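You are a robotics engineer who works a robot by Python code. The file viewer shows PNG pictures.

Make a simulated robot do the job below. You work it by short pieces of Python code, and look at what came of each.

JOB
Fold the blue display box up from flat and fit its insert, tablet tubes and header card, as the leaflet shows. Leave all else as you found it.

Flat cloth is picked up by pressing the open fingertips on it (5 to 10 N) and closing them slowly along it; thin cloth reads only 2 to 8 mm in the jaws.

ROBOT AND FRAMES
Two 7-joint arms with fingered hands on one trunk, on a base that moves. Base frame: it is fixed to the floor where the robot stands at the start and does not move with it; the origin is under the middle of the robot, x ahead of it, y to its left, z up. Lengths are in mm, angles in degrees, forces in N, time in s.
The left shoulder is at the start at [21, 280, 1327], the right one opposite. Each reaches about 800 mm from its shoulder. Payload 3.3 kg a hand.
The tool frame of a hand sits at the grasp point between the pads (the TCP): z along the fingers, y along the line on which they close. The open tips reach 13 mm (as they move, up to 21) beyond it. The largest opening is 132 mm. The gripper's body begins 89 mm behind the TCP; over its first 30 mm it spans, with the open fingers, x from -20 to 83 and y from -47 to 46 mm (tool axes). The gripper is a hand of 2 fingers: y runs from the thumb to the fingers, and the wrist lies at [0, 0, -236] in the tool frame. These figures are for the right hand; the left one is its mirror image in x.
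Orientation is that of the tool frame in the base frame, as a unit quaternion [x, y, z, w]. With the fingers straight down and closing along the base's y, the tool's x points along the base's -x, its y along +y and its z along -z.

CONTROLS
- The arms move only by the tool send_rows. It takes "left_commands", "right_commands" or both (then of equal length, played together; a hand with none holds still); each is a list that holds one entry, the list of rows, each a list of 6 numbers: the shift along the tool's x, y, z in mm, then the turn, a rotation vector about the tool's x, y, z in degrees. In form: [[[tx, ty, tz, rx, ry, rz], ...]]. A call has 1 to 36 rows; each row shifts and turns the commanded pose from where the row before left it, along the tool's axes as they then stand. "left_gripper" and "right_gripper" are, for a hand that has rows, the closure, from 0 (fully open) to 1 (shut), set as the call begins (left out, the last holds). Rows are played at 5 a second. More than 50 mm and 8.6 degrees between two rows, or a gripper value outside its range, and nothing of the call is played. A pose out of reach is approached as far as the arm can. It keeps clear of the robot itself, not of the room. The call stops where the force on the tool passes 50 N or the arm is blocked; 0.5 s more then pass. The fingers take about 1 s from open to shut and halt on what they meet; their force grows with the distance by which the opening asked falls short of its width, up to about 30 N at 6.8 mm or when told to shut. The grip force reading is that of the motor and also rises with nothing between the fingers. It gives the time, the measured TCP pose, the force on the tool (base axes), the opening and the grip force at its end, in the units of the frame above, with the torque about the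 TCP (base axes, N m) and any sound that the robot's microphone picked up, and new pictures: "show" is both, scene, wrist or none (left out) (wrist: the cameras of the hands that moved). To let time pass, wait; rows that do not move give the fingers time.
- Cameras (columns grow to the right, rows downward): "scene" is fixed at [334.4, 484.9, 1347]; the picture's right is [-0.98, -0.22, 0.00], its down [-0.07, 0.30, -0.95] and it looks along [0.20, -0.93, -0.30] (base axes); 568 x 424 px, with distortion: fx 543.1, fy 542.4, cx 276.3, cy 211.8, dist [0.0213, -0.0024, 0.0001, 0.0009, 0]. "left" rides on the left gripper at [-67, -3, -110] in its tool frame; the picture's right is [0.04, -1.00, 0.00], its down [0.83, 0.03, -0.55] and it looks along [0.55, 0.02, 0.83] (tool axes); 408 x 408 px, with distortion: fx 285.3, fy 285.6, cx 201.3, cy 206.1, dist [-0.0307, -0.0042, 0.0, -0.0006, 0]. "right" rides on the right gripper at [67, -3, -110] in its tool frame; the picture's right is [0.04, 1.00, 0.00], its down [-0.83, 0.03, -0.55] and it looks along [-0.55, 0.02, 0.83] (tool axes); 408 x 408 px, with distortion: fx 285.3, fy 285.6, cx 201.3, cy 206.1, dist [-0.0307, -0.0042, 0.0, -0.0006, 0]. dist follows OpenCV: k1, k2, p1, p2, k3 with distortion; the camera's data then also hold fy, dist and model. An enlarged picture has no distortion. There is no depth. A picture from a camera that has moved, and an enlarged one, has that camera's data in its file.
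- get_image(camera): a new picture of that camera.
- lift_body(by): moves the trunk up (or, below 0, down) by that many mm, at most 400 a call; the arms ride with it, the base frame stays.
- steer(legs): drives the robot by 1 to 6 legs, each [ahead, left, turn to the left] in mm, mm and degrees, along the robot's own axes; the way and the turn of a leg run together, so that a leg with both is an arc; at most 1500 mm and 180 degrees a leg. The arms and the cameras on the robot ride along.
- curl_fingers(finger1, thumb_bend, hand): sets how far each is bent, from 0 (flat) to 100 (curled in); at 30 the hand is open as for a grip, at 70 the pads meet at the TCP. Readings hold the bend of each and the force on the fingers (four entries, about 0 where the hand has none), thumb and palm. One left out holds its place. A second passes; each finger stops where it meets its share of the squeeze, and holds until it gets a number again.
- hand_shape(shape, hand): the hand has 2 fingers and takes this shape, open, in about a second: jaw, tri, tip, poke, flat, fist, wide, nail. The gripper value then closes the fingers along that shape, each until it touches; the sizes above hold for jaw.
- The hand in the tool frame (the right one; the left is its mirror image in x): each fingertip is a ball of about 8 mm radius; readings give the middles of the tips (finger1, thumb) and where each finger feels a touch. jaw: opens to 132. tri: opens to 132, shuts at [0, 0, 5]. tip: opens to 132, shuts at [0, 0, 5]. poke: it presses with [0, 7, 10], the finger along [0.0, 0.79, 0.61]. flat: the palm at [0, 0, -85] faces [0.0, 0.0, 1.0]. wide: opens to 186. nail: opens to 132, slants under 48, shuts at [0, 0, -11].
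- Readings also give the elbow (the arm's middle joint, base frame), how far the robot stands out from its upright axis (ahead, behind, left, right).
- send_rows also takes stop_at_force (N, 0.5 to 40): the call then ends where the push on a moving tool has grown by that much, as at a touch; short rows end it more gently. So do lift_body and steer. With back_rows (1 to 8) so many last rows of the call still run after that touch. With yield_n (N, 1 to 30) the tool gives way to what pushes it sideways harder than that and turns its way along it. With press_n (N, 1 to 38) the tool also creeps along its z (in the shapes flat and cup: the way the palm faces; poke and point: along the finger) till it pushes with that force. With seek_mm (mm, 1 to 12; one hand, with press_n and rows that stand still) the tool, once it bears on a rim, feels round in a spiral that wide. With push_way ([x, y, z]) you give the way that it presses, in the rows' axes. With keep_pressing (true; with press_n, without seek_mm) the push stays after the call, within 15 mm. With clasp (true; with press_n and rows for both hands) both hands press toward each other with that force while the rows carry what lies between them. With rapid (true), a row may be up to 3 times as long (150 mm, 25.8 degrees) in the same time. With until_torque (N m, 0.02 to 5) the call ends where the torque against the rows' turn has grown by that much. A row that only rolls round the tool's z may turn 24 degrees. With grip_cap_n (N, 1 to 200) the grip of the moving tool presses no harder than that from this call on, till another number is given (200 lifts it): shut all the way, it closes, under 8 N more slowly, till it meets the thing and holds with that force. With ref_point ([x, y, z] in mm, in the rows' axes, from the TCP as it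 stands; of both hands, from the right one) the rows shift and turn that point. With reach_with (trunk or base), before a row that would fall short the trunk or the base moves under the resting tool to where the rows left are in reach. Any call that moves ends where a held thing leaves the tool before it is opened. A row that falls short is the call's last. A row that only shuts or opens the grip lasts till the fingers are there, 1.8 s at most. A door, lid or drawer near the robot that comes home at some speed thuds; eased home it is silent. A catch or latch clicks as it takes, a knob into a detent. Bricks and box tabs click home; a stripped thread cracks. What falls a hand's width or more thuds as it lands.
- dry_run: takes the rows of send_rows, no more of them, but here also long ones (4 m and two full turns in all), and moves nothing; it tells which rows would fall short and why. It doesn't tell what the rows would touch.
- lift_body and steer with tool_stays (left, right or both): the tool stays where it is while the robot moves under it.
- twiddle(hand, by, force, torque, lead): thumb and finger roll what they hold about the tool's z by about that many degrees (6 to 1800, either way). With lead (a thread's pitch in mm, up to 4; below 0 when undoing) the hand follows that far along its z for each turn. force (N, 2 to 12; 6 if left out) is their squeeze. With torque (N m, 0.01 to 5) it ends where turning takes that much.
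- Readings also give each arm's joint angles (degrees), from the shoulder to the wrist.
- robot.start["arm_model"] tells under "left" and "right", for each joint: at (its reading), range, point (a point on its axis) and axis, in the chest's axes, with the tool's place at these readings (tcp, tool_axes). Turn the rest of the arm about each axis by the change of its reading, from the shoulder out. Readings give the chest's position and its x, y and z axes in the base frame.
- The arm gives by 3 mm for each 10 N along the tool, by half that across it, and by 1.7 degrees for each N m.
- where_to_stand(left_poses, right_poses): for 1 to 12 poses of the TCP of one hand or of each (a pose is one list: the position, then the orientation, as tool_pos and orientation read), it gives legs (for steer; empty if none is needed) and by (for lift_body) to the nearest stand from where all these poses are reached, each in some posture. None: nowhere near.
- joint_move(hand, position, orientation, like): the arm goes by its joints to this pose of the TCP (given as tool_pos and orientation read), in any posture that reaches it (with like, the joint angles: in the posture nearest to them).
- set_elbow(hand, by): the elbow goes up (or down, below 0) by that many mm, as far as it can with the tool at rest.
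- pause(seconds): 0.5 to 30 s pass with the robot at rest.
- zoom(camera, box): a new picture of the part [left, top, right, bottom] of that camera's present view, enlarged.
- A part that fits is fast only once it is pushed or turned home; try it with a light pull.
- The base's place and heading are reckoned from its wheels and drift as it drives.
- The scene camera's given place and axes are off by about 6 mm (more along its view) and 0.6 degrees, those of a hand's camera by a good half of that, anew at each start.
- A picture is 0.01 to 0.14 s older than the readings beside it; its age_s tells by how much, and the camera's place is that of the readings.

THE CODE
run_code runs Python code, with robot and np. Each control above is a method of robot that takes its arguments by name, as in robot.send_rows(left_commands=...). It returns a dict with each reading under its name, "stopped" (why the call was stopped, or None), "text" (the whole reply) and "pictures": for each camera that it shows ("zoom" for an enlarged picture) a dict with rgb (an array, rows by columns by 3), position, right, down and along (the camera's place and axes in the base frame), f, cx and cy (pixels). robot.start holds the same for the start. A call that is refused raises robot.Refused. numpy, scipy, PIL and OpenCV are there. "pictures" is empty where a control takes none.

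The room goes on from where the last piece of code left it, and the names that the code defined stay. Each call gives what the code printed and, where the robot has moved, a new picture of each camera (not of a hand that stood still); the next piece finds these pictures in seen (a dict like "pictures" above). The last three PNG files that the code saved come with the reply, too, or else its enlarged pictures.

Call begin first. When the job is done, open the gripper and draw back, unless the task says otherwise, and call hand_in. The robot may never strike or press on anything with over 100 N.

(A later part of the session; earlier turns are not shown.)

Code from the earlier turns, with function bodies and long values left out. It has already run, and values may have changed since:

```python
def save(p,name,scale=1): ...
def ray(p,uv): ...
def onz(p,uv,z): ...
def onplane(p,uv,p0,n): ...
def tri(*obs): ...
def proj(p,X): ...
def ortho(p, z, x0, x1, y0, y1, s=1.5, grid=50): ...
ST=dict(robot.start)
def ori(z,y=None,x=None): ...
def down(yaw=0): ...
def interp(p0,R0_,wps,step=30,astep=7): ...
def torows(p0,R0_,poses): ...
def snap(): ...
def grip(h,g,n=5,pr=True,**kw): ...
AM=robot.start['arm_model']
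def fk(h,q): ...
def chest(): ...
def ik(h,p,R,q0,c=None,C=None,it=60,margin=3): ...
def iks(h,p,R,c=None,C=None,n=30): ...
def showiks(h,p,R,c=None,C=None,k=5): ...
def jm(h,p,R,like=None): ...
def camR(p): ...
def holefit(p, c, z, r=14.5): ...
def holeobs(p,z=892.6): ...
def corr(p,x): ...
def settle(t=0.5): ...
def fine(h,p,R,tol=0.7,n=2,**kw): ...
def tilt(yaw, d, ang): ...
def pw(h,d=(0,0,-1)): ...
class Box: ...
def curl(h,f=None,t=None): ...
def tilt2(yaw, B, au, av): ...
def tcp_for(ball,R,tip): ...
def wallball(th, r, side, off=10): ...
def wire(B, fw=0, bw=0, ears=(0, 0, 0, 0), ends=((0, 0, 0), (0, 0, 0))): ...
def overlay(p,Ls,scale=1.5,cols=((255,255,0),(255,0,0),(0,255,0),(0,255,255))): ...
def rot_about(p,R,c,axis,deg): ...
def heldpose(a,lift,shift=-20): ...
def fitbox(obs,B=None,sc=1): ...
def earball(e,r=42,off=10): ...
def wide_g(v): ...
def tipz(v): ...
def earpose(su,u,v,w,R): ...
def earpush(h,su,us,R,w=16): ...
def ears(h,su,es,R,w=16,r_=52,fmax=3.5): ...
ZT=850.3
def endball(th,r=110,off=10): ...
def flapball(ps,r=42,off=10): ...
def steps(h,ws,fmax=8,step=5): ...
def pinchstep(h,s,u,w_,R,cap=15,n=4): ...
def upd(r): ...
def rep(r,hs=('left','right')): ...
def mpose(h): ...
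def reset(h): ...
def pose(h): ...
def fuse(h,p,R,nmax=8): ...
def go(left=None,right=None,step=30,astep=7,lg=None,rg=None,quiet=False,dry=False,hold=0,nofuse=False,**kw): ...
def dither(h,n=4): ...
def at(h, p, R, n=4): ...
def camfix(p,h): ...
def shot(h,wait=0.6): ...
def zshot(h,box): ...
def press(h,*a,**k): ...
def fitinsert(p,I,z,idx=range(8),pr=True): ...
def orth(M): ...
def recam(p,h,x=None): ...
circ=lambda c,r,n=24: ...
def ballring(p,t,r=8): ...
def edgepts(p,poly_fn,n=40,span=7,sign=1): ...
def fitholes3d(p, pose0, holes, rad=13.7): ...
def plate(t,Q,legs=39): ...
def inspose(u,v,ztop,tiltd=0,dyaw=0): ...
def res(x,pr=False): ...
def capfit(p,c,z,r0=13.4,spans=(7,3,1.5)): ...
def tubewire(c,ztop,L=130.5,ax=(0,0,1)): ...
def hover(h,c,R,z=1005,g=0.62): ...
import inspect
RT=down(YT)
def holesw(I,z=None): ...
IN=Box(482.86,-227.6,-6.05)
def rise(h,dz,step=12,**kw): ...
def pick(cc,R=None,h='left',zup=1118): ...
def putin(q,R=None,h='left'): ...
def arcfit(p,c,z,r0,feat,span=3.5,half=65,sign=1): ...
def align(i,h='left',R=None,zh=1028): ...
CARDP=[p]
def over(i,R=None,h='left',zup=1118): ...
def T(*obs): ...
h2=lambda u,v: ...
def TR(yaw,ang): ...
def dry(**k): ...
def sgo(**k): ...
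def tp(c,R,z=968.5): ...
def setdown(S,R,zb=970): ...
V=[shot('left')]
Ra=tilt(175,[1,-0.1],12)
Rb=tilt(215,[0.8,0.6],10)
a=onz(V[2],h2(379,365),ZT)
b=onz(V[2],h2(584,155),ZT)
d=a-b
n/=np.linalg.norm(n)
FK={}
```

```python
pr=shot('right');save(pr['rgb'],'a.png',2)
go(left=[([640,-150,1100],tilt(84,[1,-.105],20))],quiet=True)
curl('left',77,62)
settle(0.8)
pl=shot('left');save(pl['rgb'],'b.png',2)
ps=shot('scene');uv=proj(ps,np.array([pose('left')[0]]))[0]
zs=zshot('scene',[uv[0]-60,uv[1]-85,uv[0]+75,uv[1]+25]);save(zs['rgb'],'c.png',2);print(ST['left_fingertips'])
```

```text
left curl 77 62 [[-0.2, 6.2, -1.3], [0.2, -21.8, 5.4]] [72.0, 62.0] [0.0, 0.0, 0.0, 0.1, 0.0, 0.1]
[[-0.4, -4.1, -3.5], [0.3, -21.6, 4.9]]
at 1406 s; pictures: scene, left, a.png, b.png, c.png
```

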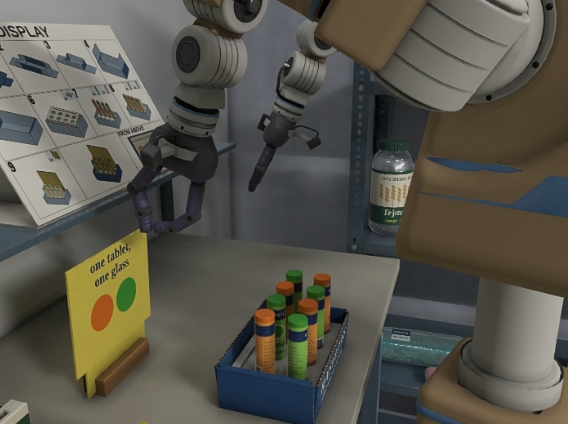

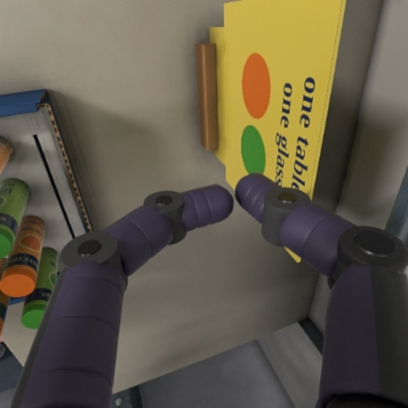

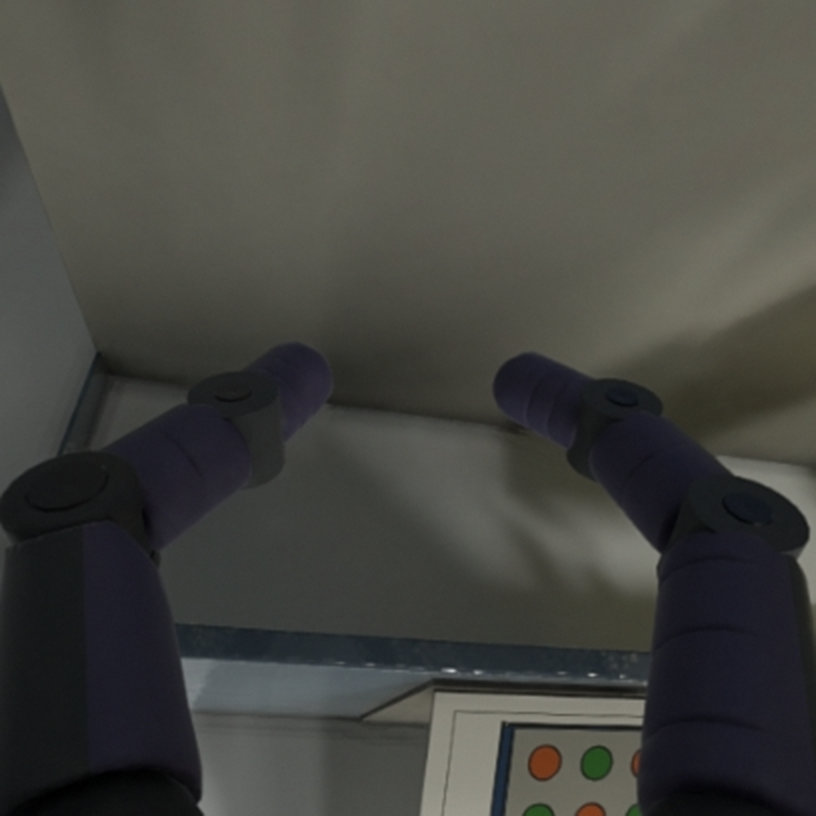

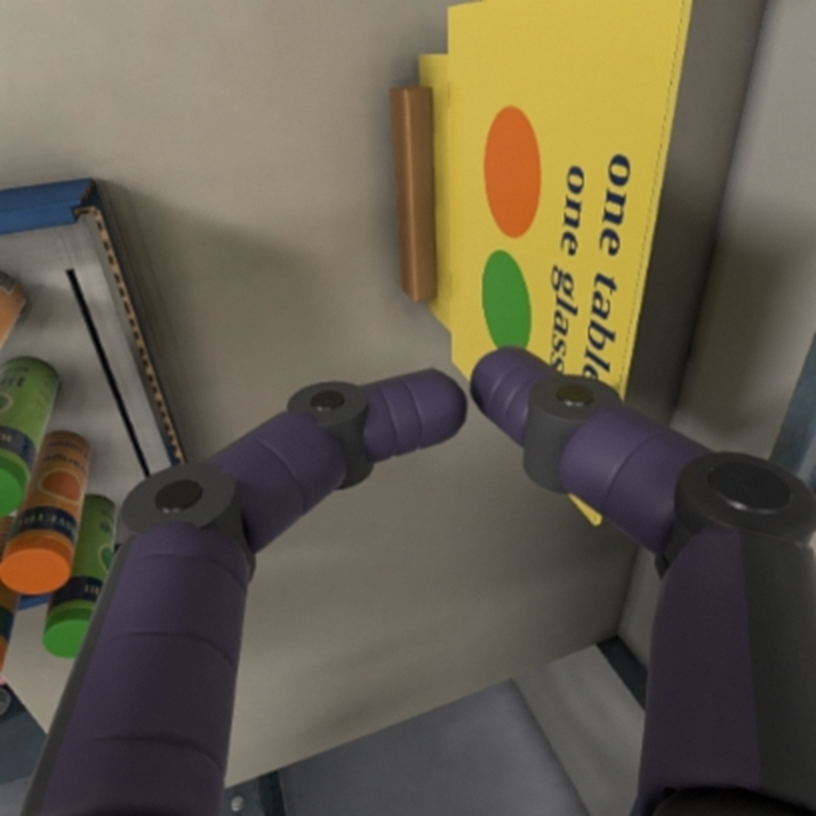

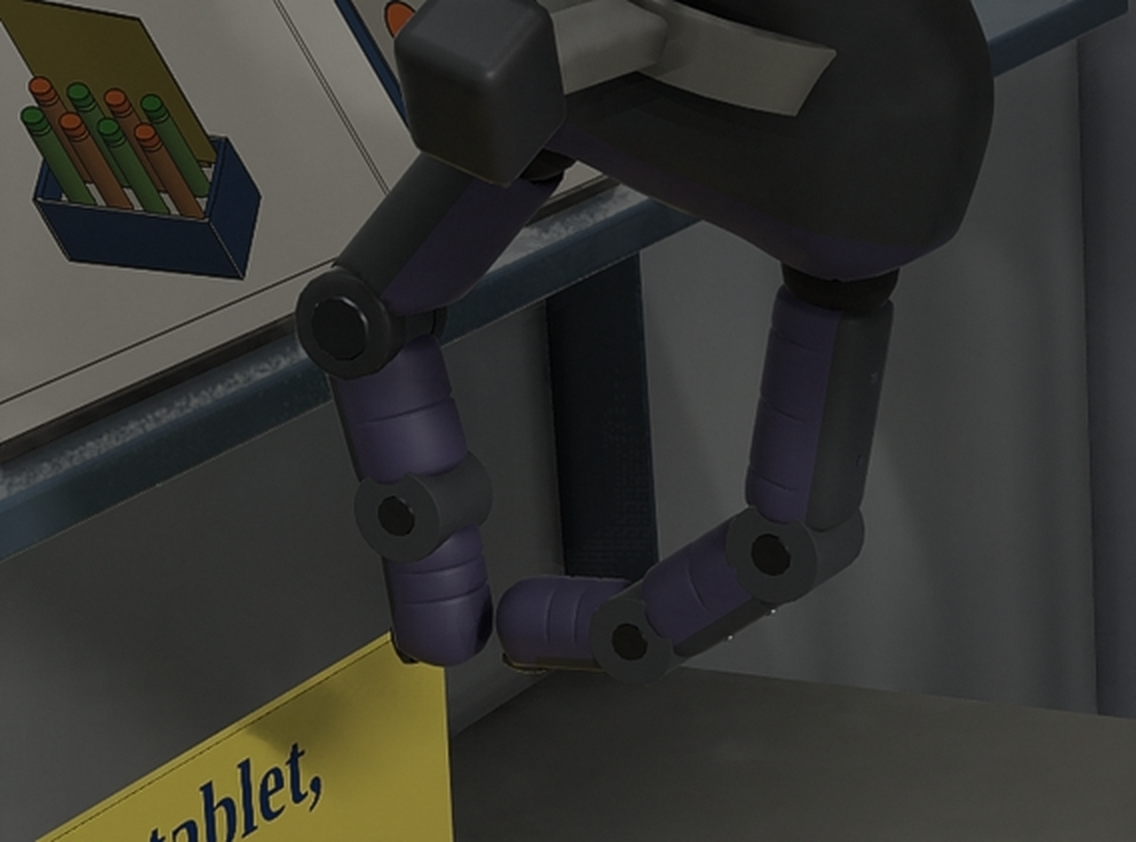

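```python
an=np.radians(-6.0);NC=np.array([np.cos(an),np.sin(an),0]);UC=np.array([-np.sin(an),np.cos(an),0])
def linefit(obs):
    A=[];b=[]
    for p,uv in obs:
        o,v=ray(p,uv);m=np.array([-v[2],v@NC]);m/=np.linalg.norm(m);A.append(m);b.append(m@[o@NC,o[2]])
    x=np.linalg.lstsq(np.array(A),np.array(b),rcond=None)[0];return x.round(1),(np.array(A)@x-b).round(1)
print('card top',linefit([(V[0],h2(605,557)),(V[0],h2(197,688)),(V[1],h2(386,487)),(CARDP[3],h2(696,293)),(CARDP[3],h2(321,594)),(pl,h2(692,2)),(pl,h2(628,385)),(CARDP[4],h2(655,724))]))
print('shelf bottom',linefit([(V[0],h2(190,812)),(V[0],h2(686,689)),(V[1],h2(145,621)),(V[1],h2(577,613)),(CARDP[3],h2(215,812)),(CARDP[3],h2(640,553)),(pr,h2(178,625)),(pr,h2(648,653)),(pl,h2(815,335)),(pl,h2(772,455)),(CARDP[5],h2(226,812)),(CARDP[5],h2(645,538))]))
print('shelf top',linefit([(V[1],h2(581,637)),(V[1],h2(152,645)),(pr,h2(182,657)),(pr,h2(648,680)),(pl,h2(815,432)),(pl,h2(798,478))]))
print('shoulder',linefit([(V[0],h2(529,361)),(V[1],h2(390,270)),(V[0],h2(270,469)),(CARDP[0],h2(415,464)),(CARDP[0],h2(786,146)),(CARDP[3],h2(573,186)),(pl,h2(448,8)),(CARDP[4],h2(518,341))]))
print('stand top back',linefit([(V[0],h2(471,365)),(V[1],h2(333,253)),(pl,h2(432,88)),(pl,h2(436,297)),(CARDP[2],h2(566,298)),(CARDP[2],h2(385,459)),(CARDP[0],h2(800,48)),(CARDP[0],h2(540,281))]))
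print('tab bottom',linefit([(V[0],h2(490,344)),(V[1],h2(360,237)),(pl,h2(419,55)),(CARDP[0],h2(683,169)),(CARDP[4],h2(475,332)),(CARDP[3],h2(534,200))]))
print('card u',np.array([740.8,-79.8,0])@UC,np.array([720.9,-267.8,0])@UC)
```

```text
card top (array([ 746.1, 1059.4]), array([ 0.6,  0.1,  1.3,  1.2,  0.8, -1.3, -2.8,  0.1]))
shelf bottom (array([ 799.8, 1087. ]), array([ 1.4,  1.4,  2. ,  2.1,  2. ,  2.6, -1.9, -1.2,  0.2, -0.5, -7.3, -0.9]))
shelf top (array([ 796.4, 1099.1]), array([ 2.6,  2.3, -1.1, -0.4, -1.4, -2.1]))
shoulder (array([749. , 898.6]), array([ 0.3,  0.6,  0.9,  0. , -0.1,  1.4, -1.1, -2. ]))
stand top back (array([729.7, 909.1]), array([ 0.1, -0.6, -6.6, -6.8, -2.2, -2.3,  8.4, 10. ]))
tab bottom (array([755.2, 845.1]), array([ 0.2, -0. , -0.4,  1.5, -2.1,  0.8]))
card u -1.9281616617105248 -190.97839440997222
at 1406 s; pictures: none, as the robot has not moved
```

```python
R9=TR(20,48)
sgo(right=[([640,-500,1040],TR(12,36)),([660,-430,1025],R9)],rg=0.4,step=20)
pr2=shot('right');save(pr2['rgb'],'a.png',2);print(pr2['position'])
```

```text
every row is in reach
t=1408.5 stop= | right p=[ 659.6 -429.8 1025.4] z=[0.7, 0.25, -0.67] F=[0.2, -0.2, -0.4] w=78.3 J=[76, 19, -95, 85, -29, -24, 3] elb=[290, -643, 1274]
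[ 542.8 -477.  1048. ]
at 1409 s; pictures: scene, right, a.png
```

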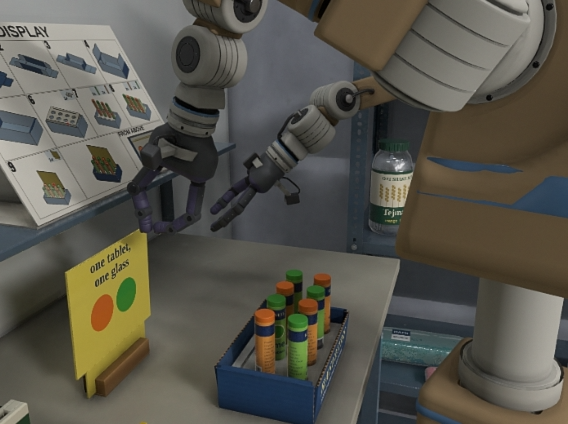

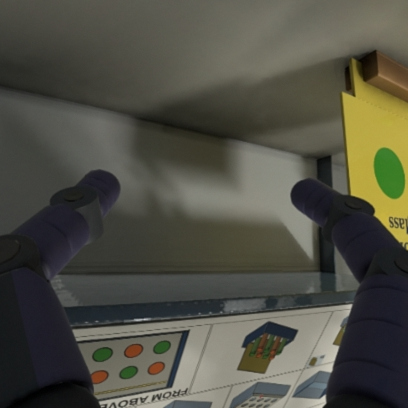

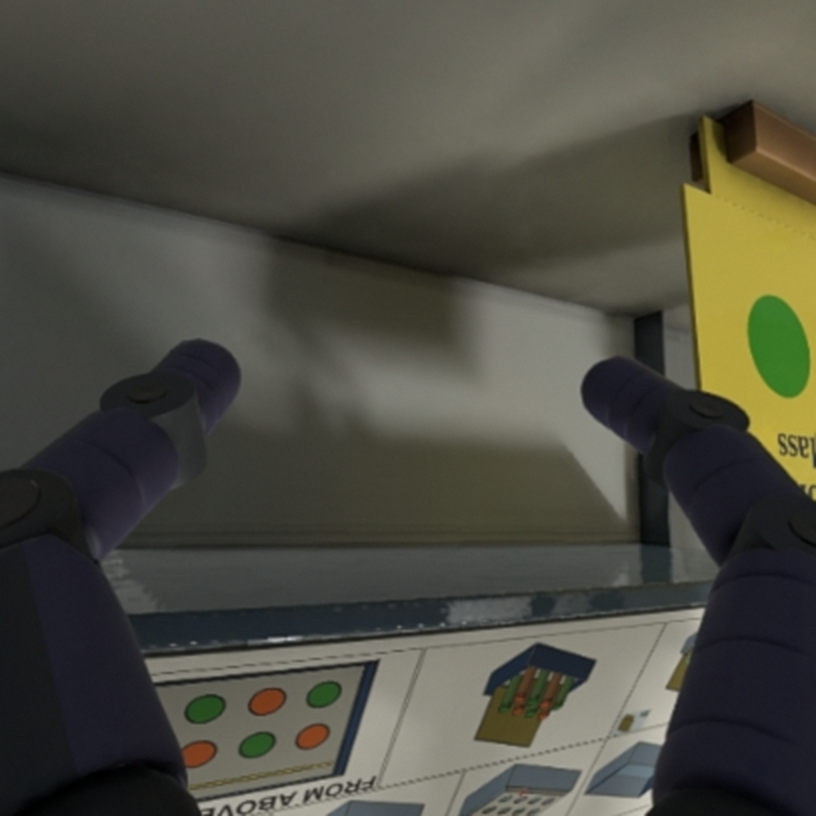

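```python
print('shelf bottom',linefit([(V[0],h2(190,812)),(V[0],h2(686,689)),(V[1],h2(145,621)),(V[1],h2(577,613)),(CARDP[3],h2(215,812)),(CARDP[3],h2(640,553)),(pl,h2(815,335)),(pl,h2(772,455)),(pr2,h2(130,615)),(pr2,h2(712,581)),(pr2,h2(420,600))]))
print('shelf top',linefit([(V[1],h2(581,637)),(V[1],h2(152,645)),(pl,h2(815,432)),(pl,h2(798,478)),(pr2,h2(146,653)),(pr2,h2(706,603))]))
def oncard(p,uv,n0=748.0):
    o,v=ray(p,uv);X=o+v*((n0-o@NC)/(v@NC));return np.array([X@NC,X@UC,X[2]]).round(1)
print('tab bottom right',oncard(pr2,h2(706,116),750),'tab top right',oncard(pr2,h2(711,192),749),'shoulder',oncard(pr2,h2(685,185),749),'stand top',oncard(pr2,h2(727,163),749))
print('left: tab bottom',oncard(pl,h2(419,55),750),'shoulder',oncard(pl,h2(448,8),749),'tab top',oncard(V[1],h2(357,270),749),'stand',oncard(pl,h2(432,88),749),oncard(pl,h2(436,297),749))
z=zshot('right',[330,40,408,118]);save(z['rgb'],'a.png',2)
z2=zshot('left',[20,115,100,255]);save(z2['rgb'],'b.png',2);print(z2['f'],z['f'])
```

```text
shelf bottom (array([ 795.4, 1088. ]), array([ 0.3,  0.3,  1.1,  1.2, -0. ,  0.5, -1.3, -1.9,  0.1, -0.3, -0.1]))
shelf top (array([ 795.2, 1099.4]), array([ 2.4,  2.2, -1.7, -2.4, -0.5, -0.2]))
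tab bottom right [ 750.  -172.8  856.1] tab top right [ 749.  -174.6  898.3] shoulder [ 749.  -193.9  900.6] stand top [ 749.  -160.   878.2]
left: tab bottom [750.  -22.6 859.5] shoulder [749.   -3.3 901.4] tab top [749.  -21.  896.5] stand [749.  -37.9 879.7] [ 749.  -156.   880.3]
819.4 1389.4
at 1409 s; pictures: a.png, b.png
```

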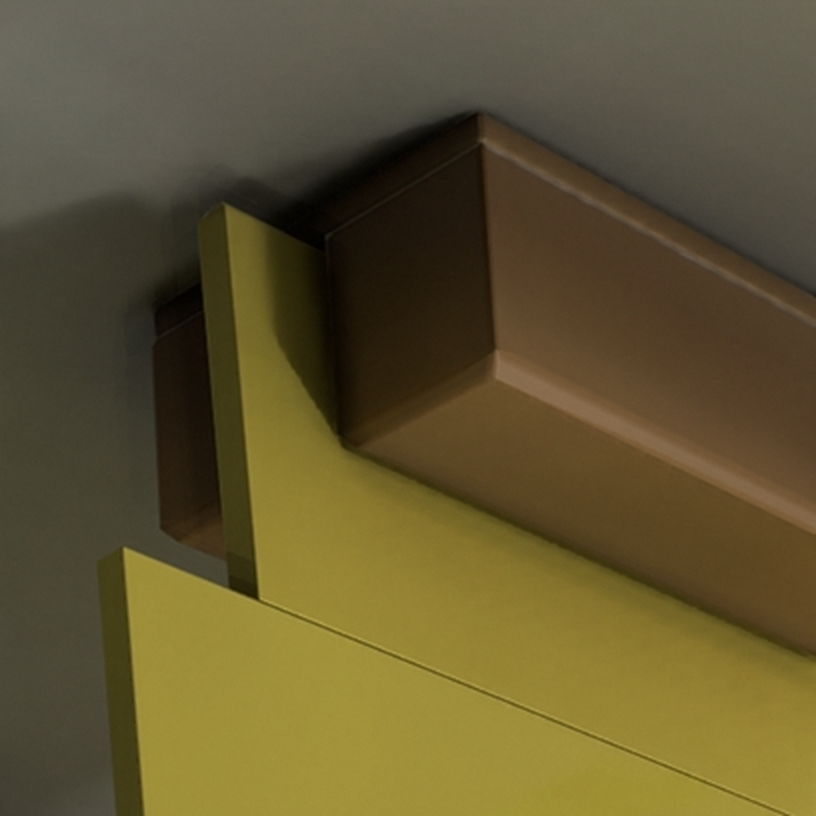

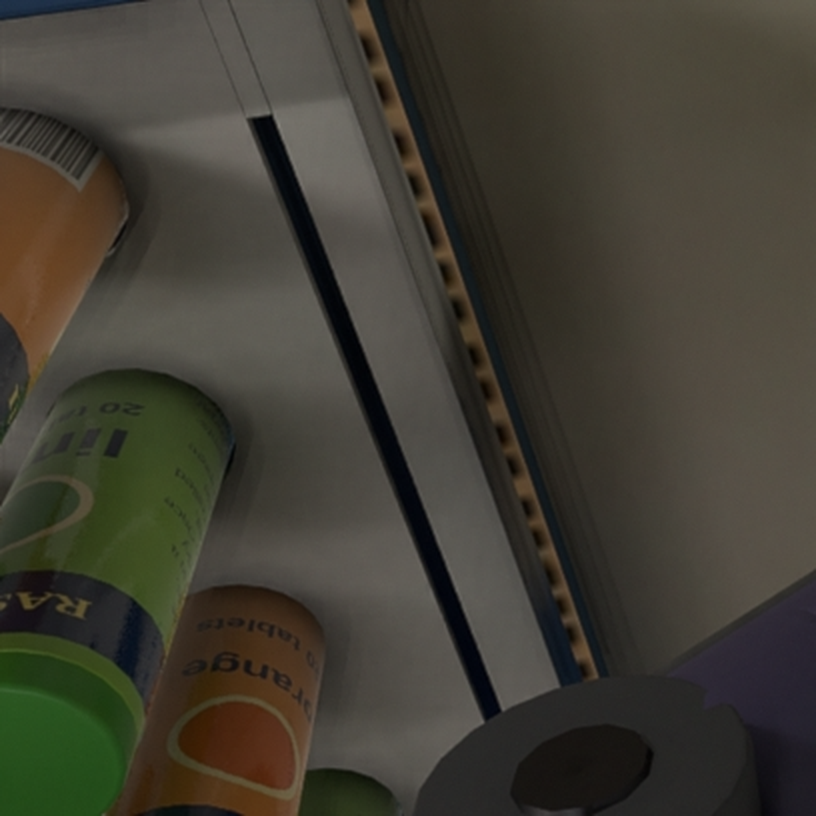

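```python
RC=tilt(84,NC[:2],20)
PIN=np.array([0,-11,1.9])
def cardpt(n,u,z): return n*NC+u*UC+np.array([0,0,z])
def tcp_pin(P,R=None): R=RC if R is None else R; return P-R.apply(PIN)
curl('left',69,59)
upd(robot.send_rows(left_commands=[[[0]*6]*2],grip_cap_n=20));print(ST['left_fingertips'],ST['left_bend'])
t=tcp_pin(cardpt(730,-97,1085))
dry(left=[(t,RC),(tcp_pin(cardpt(746.5,-97,1037)),RC),(tcp_pin(cardpt(746.5,-97,1075)),RC),(tcp_pin(cardpt(640,-120,1115)),RC),(tcp_pin(IN(0,48.5,0)+[0,0,255]),RC),(tcp_pin(IN(0,48.5,0)+[0,0,175]),RC)])
sgo(left=[(t,RC)],step=15,stop_at_force=4)
t=tcp_pin(cardpt(742,-97,1079));go(left=[(t,RC)],step=5,stop_at_force=3);at('left',t,RC,3)
p=shot('left')
def cardw(n=746.1,dz=0): return [[cardpt(n,-2,1059.4+dz),cardpt(n,-192,1059.4+dz),cardpt(n+2.6,-192,899.5+dz),cardpt(n+2.6,-173,899.5+dz),cardpt(n+3.3,-173,857+dz),cardpt(n+3.3,-22,857+dz),cardpt(n+2.6,-22,899.5+dz),cardpt(n+2.6,-2,899.5+dz),cardpt(n,-2,1059.4+dz)]]
shelfw=[[cardpt(795,50,z_),cardpt(795,-500,z_)] for z_ in (1088,1100)]
save(overlay(p,[cardw(),shelfw,[ballring(p,t_) for t_ in ST['left_fingertips']]],2.5,cols=((255,0,0),(0,255,0),(0,255,255))),'a.png')
ps=shot('scene');uv=proj(ps,np.array([pose('left')[0]]))[0]
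zs=zshot('scene',[uv[0]-70,uv[1]-85,uv[0]+75,uv[1]+35]);save(zs['rgb'],'c.png',1.5)
```

```text
left curl 69 59 [[-0.1, 9.2, 4.3], [0.0, -25.9, 5.6]] [69.0, 59.0] [0.0, 0.0, 0.0, 0.1, 0.0, 0.0]
[[0.4, 10.0, 5.5], [0.0, -25.9, 5.6]] [69.0, 59.0]
every row is in reach
every row is in reach
t=1413.8 stop= | left p=[ 704.8 -171.7 1083.3] z=[0.34, -0.04, -0.94] F=[1.3, 0.3, 1.0] w=21.1 J=[118, 23, -126, 104, -63, -1, 7] elb=[577, 19, 1459]
t=1414.8 stop= | left p=[ 716.9 -173.  1077.2] z=[0.34, -0.04, -0.94] F=[-0.2, 0.2, 0.3] w=21.1 J=[114, 24, -123, 99, -65, -3, 2] elb=[584, 24, 1444]
at 1417 s; pictures: scene, left, a.png, c.png
```

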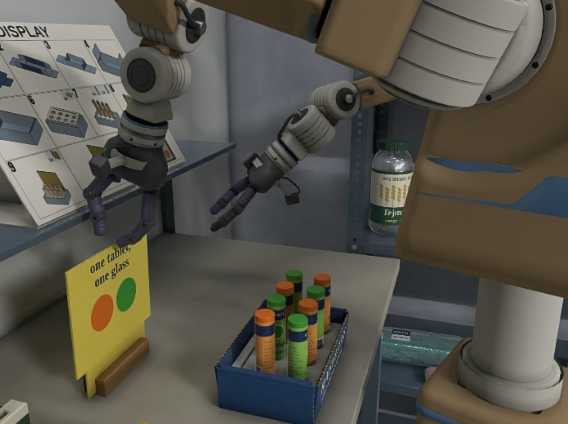

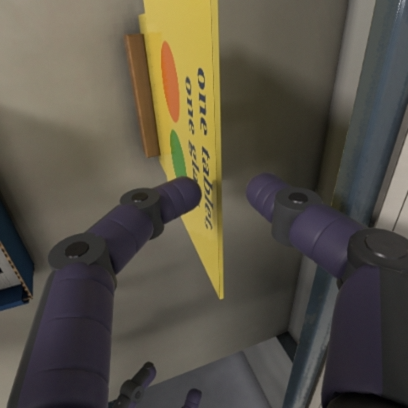

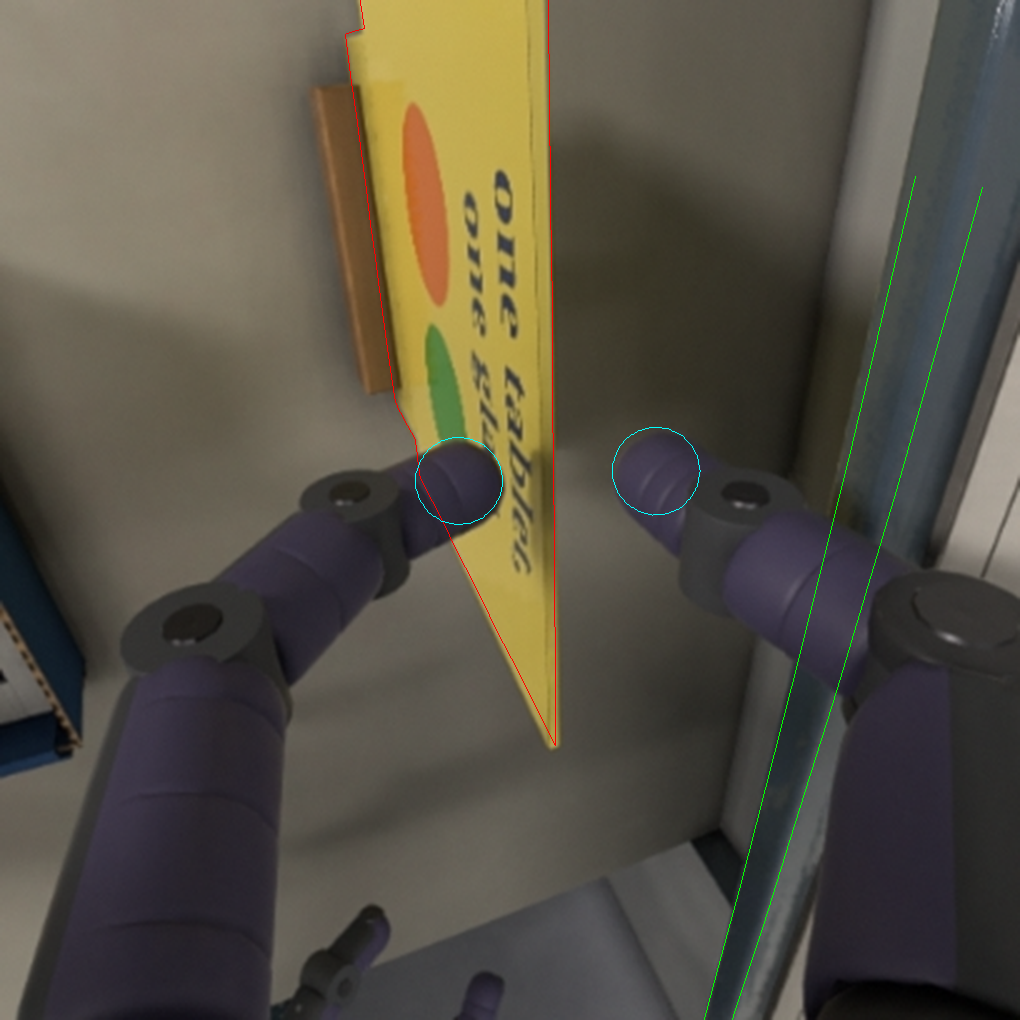

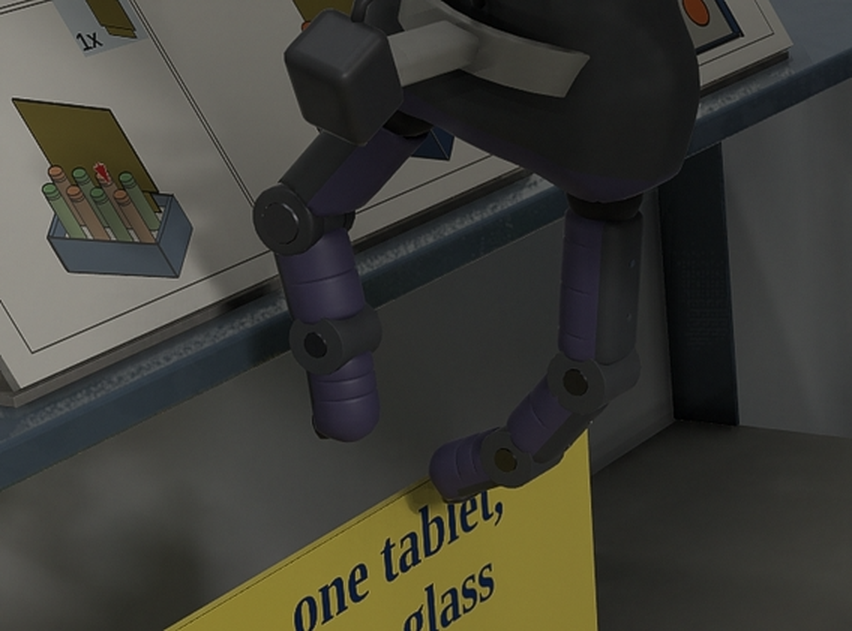

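```python
t1=tcp_pin(cardpt(745.2,-97,1079));t=tcp_pin(cardpt(745.4,-97,1037))
r=go(left=[(t1,RC,1),(t,RC,9)],stop_at_force=2.5)
p=shot('left')
save(overlay(p,[cardw(),shelfw,[ballring(p,t_) for t_ in ST['left_fingertips']]],2.5,cols=((255,0,0),(0,255,0),(0,255,255))),'a.png')
ps=shot('scene');uv=proj(ps,np.array([pose('left')[0]]))[0]
zs=zshot('scene',[uv[0]-70,uv[1]-85,uv[0]+75,uv[1]+35]);save(zs['rgb'],'c.png',1.5)
```

```text
t=1420.1 stop= | left p=[ 720.3 -173.2 1035. ] z=[0.34, -0.04, -0.94] F=[-0.3, 0.5, 0.6] w=21.1 J=[108, 24, -124, 98, -61, -8, 1] elb=[593, 21, 1415]
at 1421 s; pictures: scene, left, a.png, c.png
```

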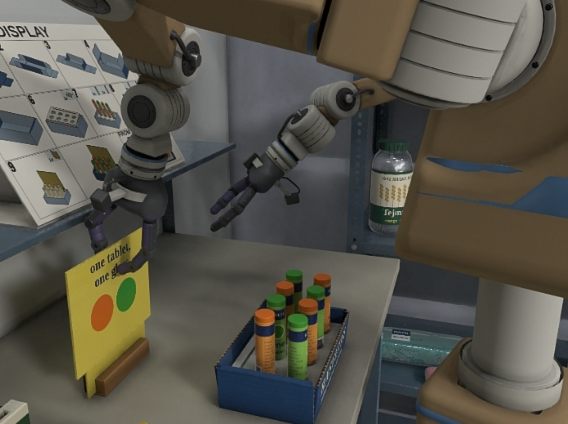

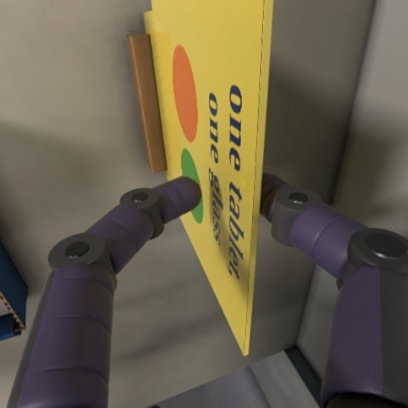

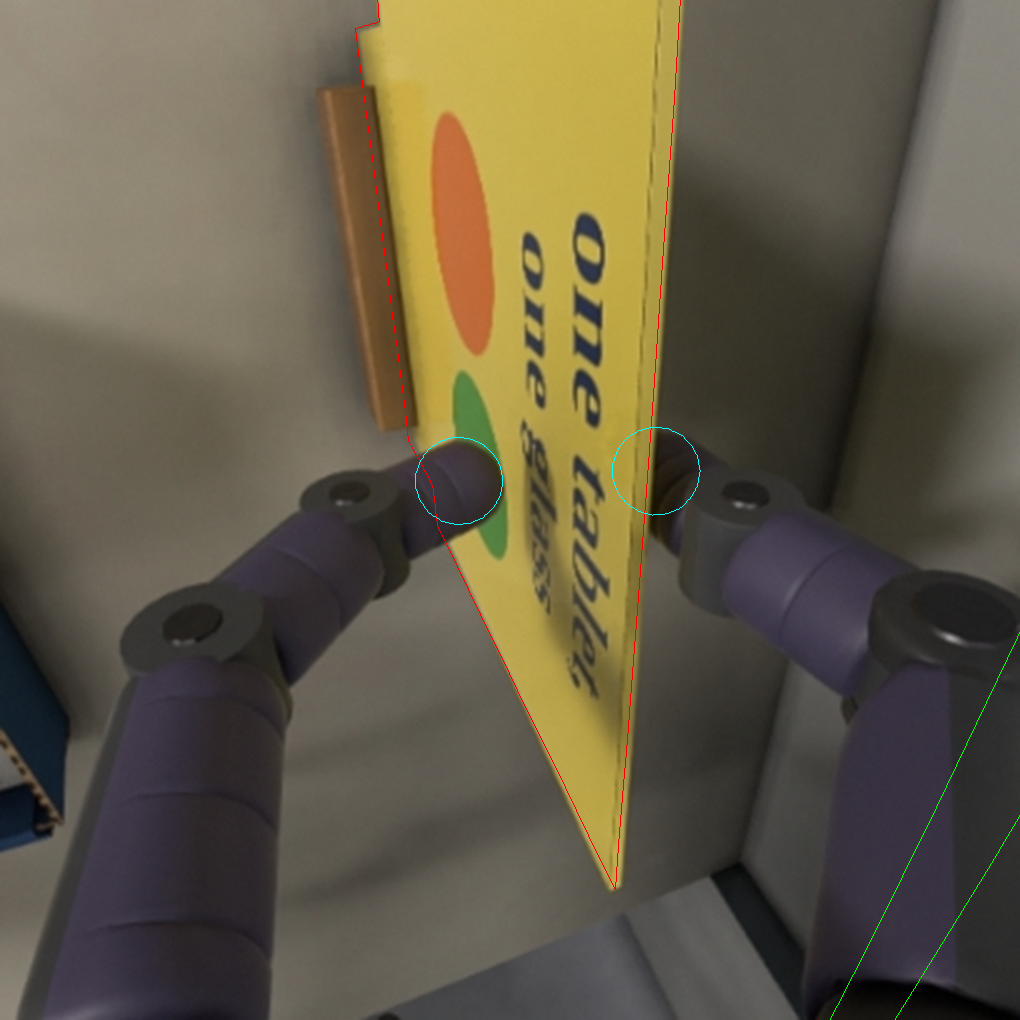

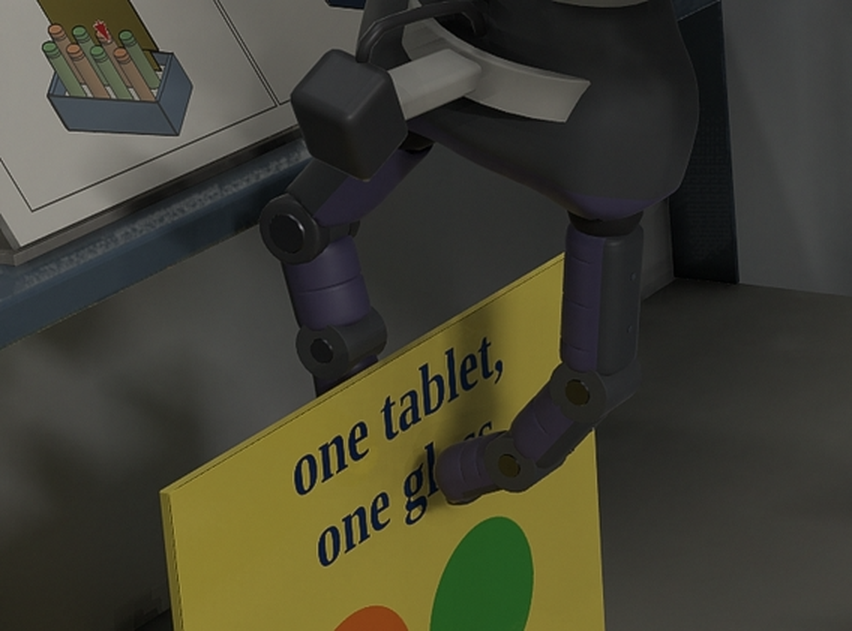

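```python
def cs(f,t):
    upd(robot.curl_fingers(hand='left',finger1=f,thumb_bend=t));r=upd(robot.pause(seconds=0.5))
    print(f,t,r['left_bend'],r['left_fingertips'],r['left_finger forces'],r.get('left_touch'),r['left_force'],r['left_wrist_torque']);return r
cs(73,61.5);cs(75.5,62.5);cs(77.5,64)
p=shot('left')
save(overlay(p,[cardw(),shelfw,[ballring(p,t_) for t_ in ST['left_fingertips']]],2,cols=((255,0,0),(0,255,0),(0,255,255))),'a.png')
z=zshot('right',[330,40,408,118]);save(z['rgb'],'b.png',1.5)
```

```text
73 61.5 [73.0, 61.0] [[0.0, 3.1, 2.1], [-0.2, -23.1, 4.4]] [0.0, 0.1, 0.2, 0.0, 0.0, 0.0] None [0.4, 0.1, -0.3] [-0.02, -0.02, 0.0]
75.5 62.5 [75.0, 62.0] [[0.1, -0.9, -0.9], [-0.1, -21.3, 5.3]] [0.0, 0.1, 0.1, 0.0, 0.1, 0.0] None [0.5, -1.1, -0.1] [0.02, 0.02, 0.01]
77.5 64 [77.0, 64.0] [[-0.4, -4.0, -3.4], [0.3, -18.5, 5.5]] [3.0, 0.0, 0.0, 0.0, 3.0, 0.0] [[-1.2, -9.8, 0.3], [0.2, -12.1, 3.2]] [0.1, 0.4, 0.3] [0.01, 0.0, 0.02]
at 1426 s; pictures: scene, left, a.png, b.png
```

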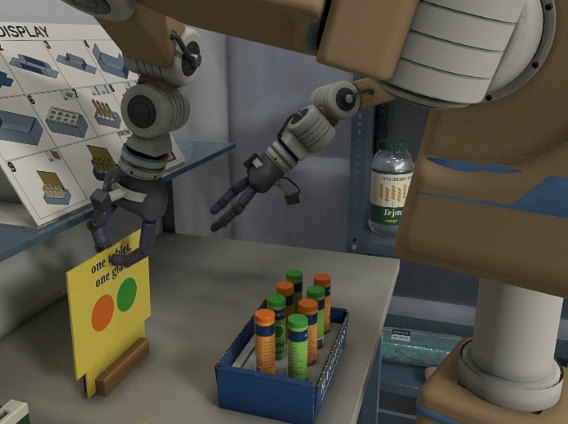

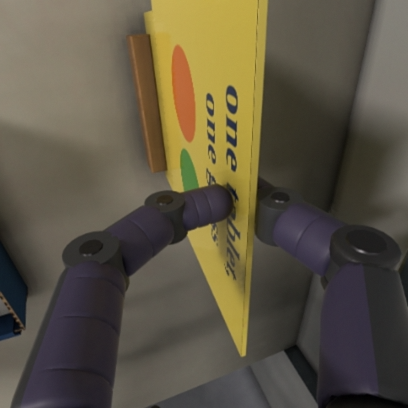

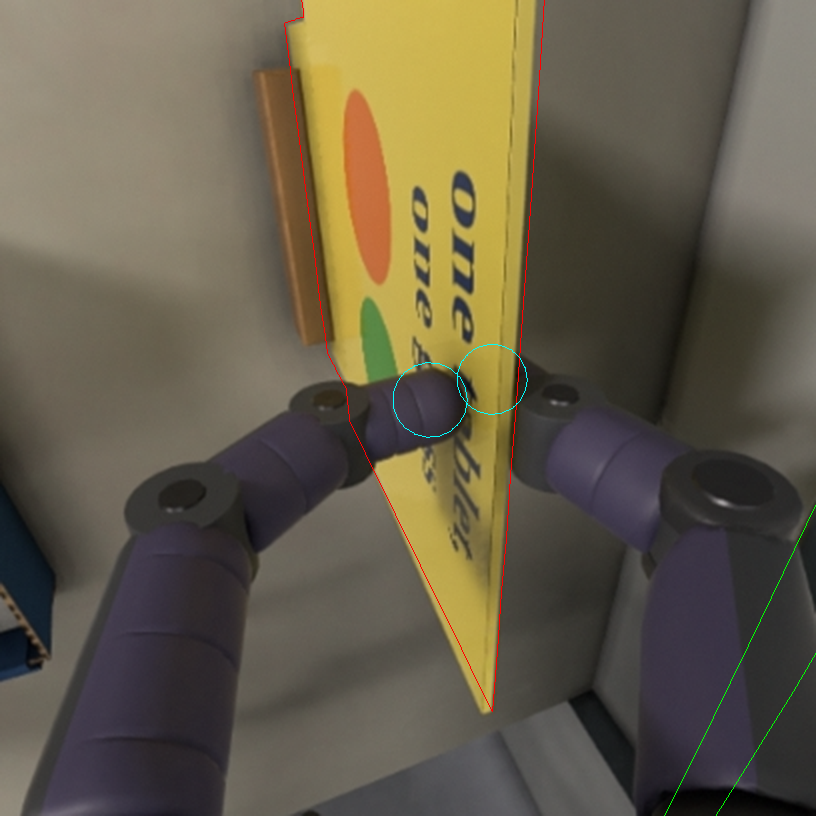

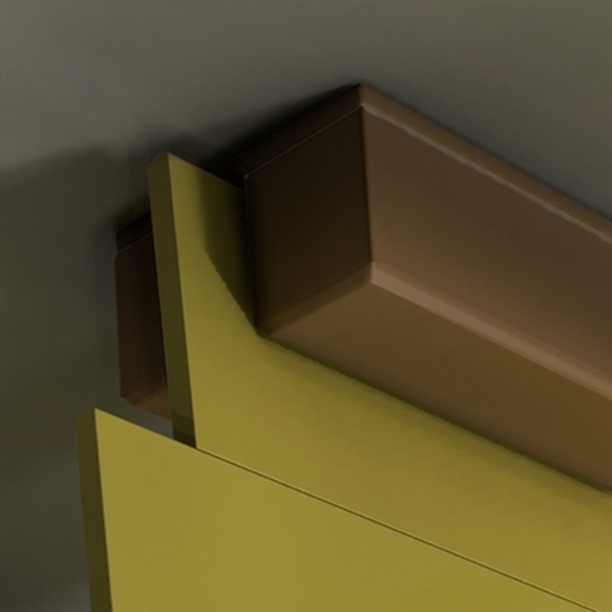

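```python
cs(74.5,63)
PIN=np.array([0,-9.0,2.2])
t=tcp_pin(cardpt(745.6,-97,1037));go(left=[(t,RC,2)],quiet=True,hold=1)
cs(75.3,65);cs(76.5,66.5);cs(77.5,67.5)
p=shot('left')
save(overlay(p,[cardw(),shelfw,[ballring(p,t_) for t_ in ST['left_fingertips']]],2,cols=((255,0,0),(0,255,0),(0,255,255))),'a.png')
z=zshot('right',[330,40,408,118]);save(z['rgb'],'b.png',1.5)
```

```text
74.5 63 [74.0, 63.0] [[-0.3, 0.9, -0.2], [-0.2, -20.7, 4.7]] [0.0, 0.0, 0.1, 0.0, 0.0, 0.0] None [-0.3, -0.6, -0.1] [0.01, -0.01, 0.0]
75.3 65 [75.0, 65.0] [[-0.4, -1.1, -1.2], [-0.4, -15.9, 5.1]] [2.1, 0.1, 0.0, 0.0, 2.1, 0.0] [[0.1, -7.7, 0.3], [-0.6, -10.6, 3.6]] [-0.9, -0.3, -0.8] [0.01, 0.03, -0.01]
76.5 66.5 [77.0, 66.0] [[0.6, -2.3, -4.7], [-0.4, -15.9, 5.1]] [5.1, 0.0, 0.1, 0.0, 5.2, 0.0] [[-1.7, -6.6, 2.0], [0.1, -10.6, 3.1]] [-0.4, 0.3, 0.0] [0.01, -0.02, 0.04]
77.5 67.5 [76.0, 67.0] [[0.1, -1.4, -3.6], [0.1, -15.9, 4.7]] [5.0, 0.0, 0.0, 0.0, 5.1, 0.0] [[-2.1, -5.7, 1.5], [-0.2, -9.1, 2.8]] [-0.2, 0.7, 0.3] [0.01, 0.0, 0.01]
at 1434 s; pictures: scene, a.png, b.png
```

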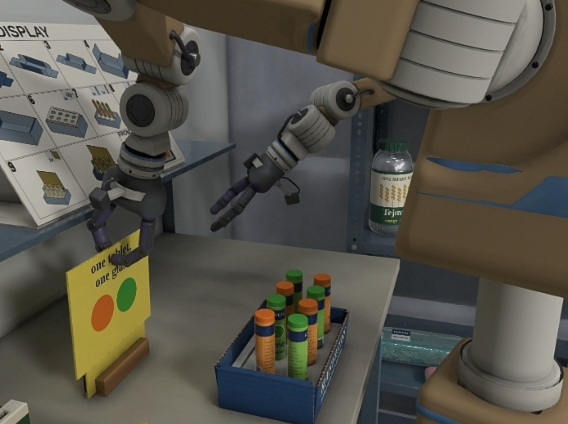

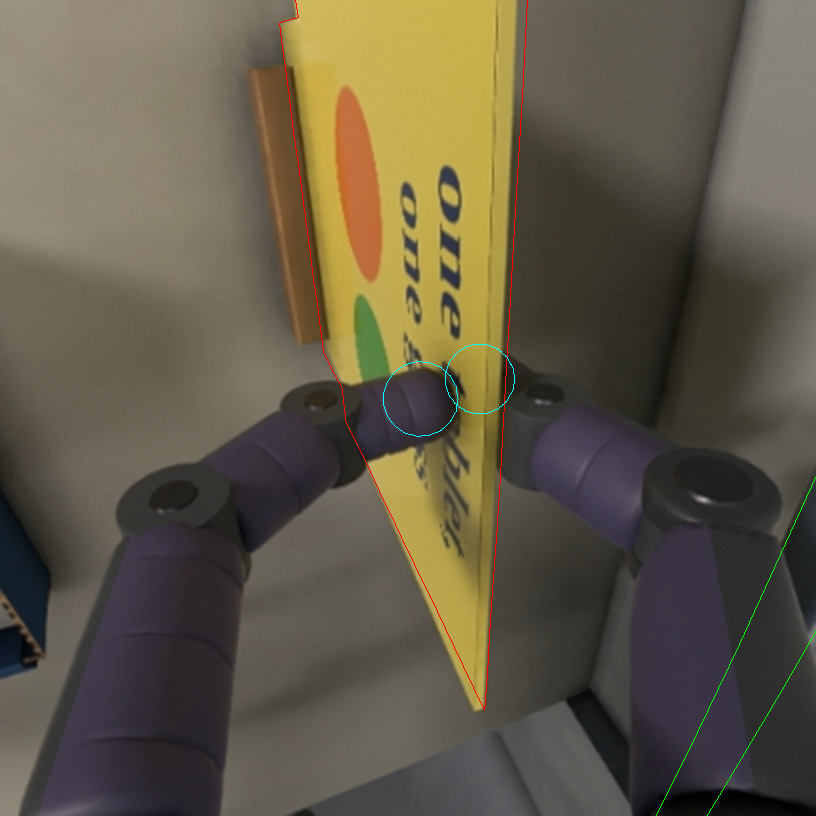

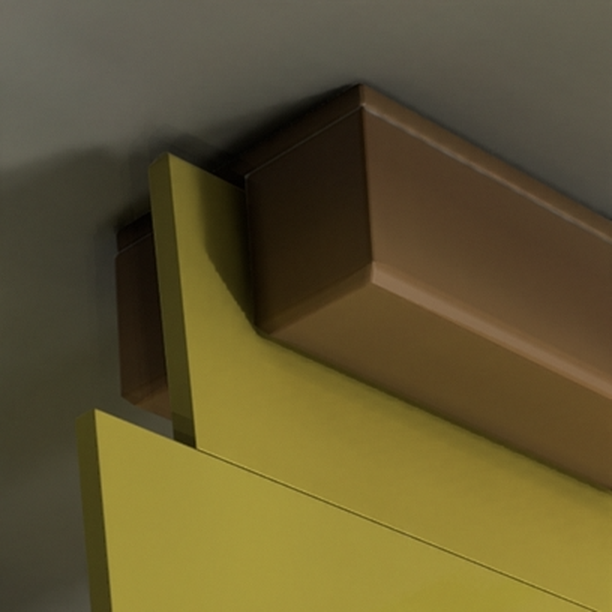

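```python
p0=p
r=go(left=[(t+[0,0,12],RC,6)],stop_at_force=3);print(r['left_finger forces'],r['left_fingertips'])
p=shot('left');save(np.hstack([p0['rgb'],p['rgb']]),'a.png',1.5)
z=zshot('right',[320,40,408,128]);save(z['rgb'],'b.png',1.5)
```

```text
t=1435.1 stop= | left p=[ 722.2 -173.5 1048.1] z=[0.34, -0.04, -0.94] F=[0.2, -0.2, -0.7] w=0.4 J=[109, 24, -124, 97, -62, -6, 1] elb=[594, 19, 1422]
[9.1, 0.1, 0.0, 0.1, 9.1, 0.0] [[-0.8, -2.0, -3.5], [-0.3, -16.1, 5.2]]
at 1436 s; pictures: scene, left, a.png, b.png
```

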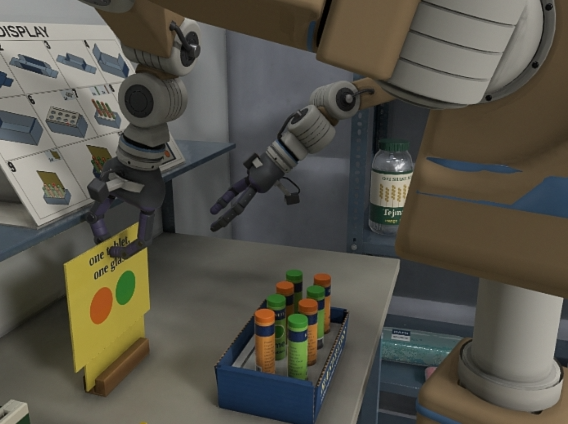

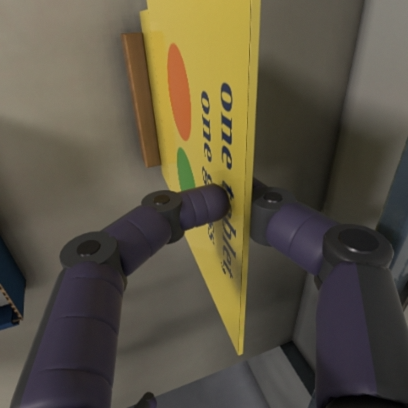

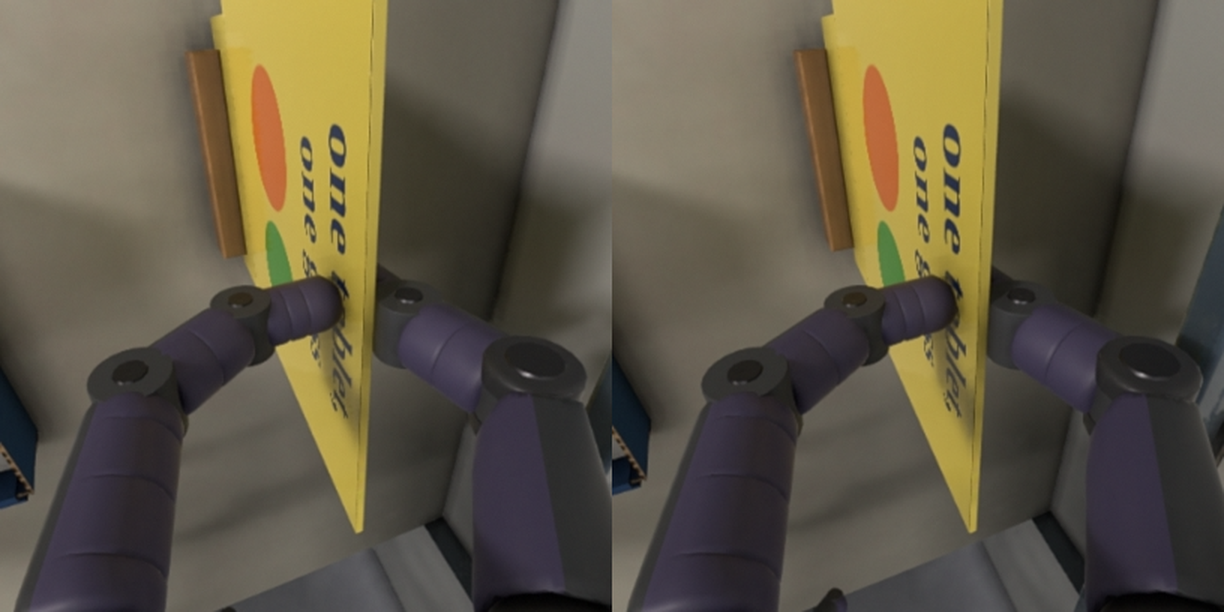

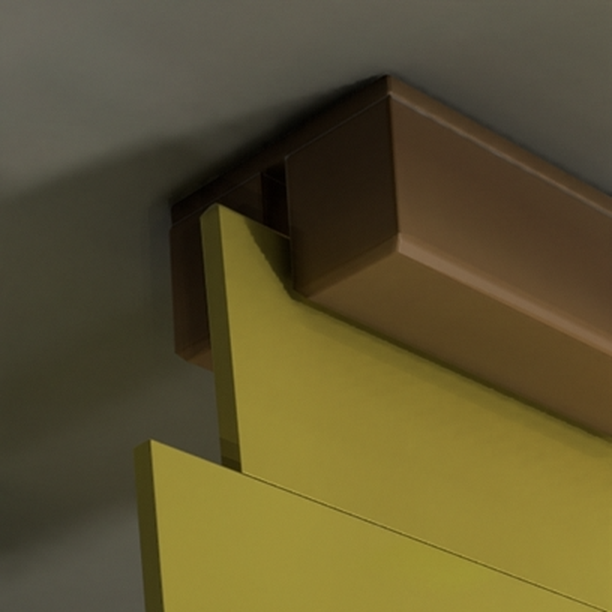

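```python
r=go(left=[(t+[0,0,34],RC,8)],stop_at_force=3);assert not r['stopped']
p1=shot('left')
r=go(left=[(t+[0,0,40]-10*NC,RC,3),(t+[0,0,85]-100*NC-20*UC,RC,10)]);print(r['left_finger forces'],r['left_fingertips'])
p=shot('left');save(np.hstack([p1['rgb'],p['rgb']]),'a.png',1.5)
z=zshot('scene',[50,170,260,410]);save(z['rgb'],'b.png',1.5)
```

```text
t=1437.7 stop= | left p=[ 722.1 -173.5 1070. ] z=[0.34, -0.04, -0.94] F=[-0.3, -0.2, 0.2] w=0.4 J=[112, 24, -122, 98, -65, -4, 1] elb=[587, 24, 1437]
t=1441.3 stop= | left p=[ 620.7 -183.1 1121. ] z=[0.34, -0.04, -0.94] F=[-0.3, 0.0, -0.3] w=0.4 J=[124, 18, -118, 121, -70, 2, 27] elb=[558, 5, 1495]
[9.0, 0.0, 0.0, 0.0, 9.0, 0.0] [[-0.8, -2.0, -3.5], [-0.3, -16.1, 5.2]]
at 1442 s; pictures: scene, left, a.png, b.png
```

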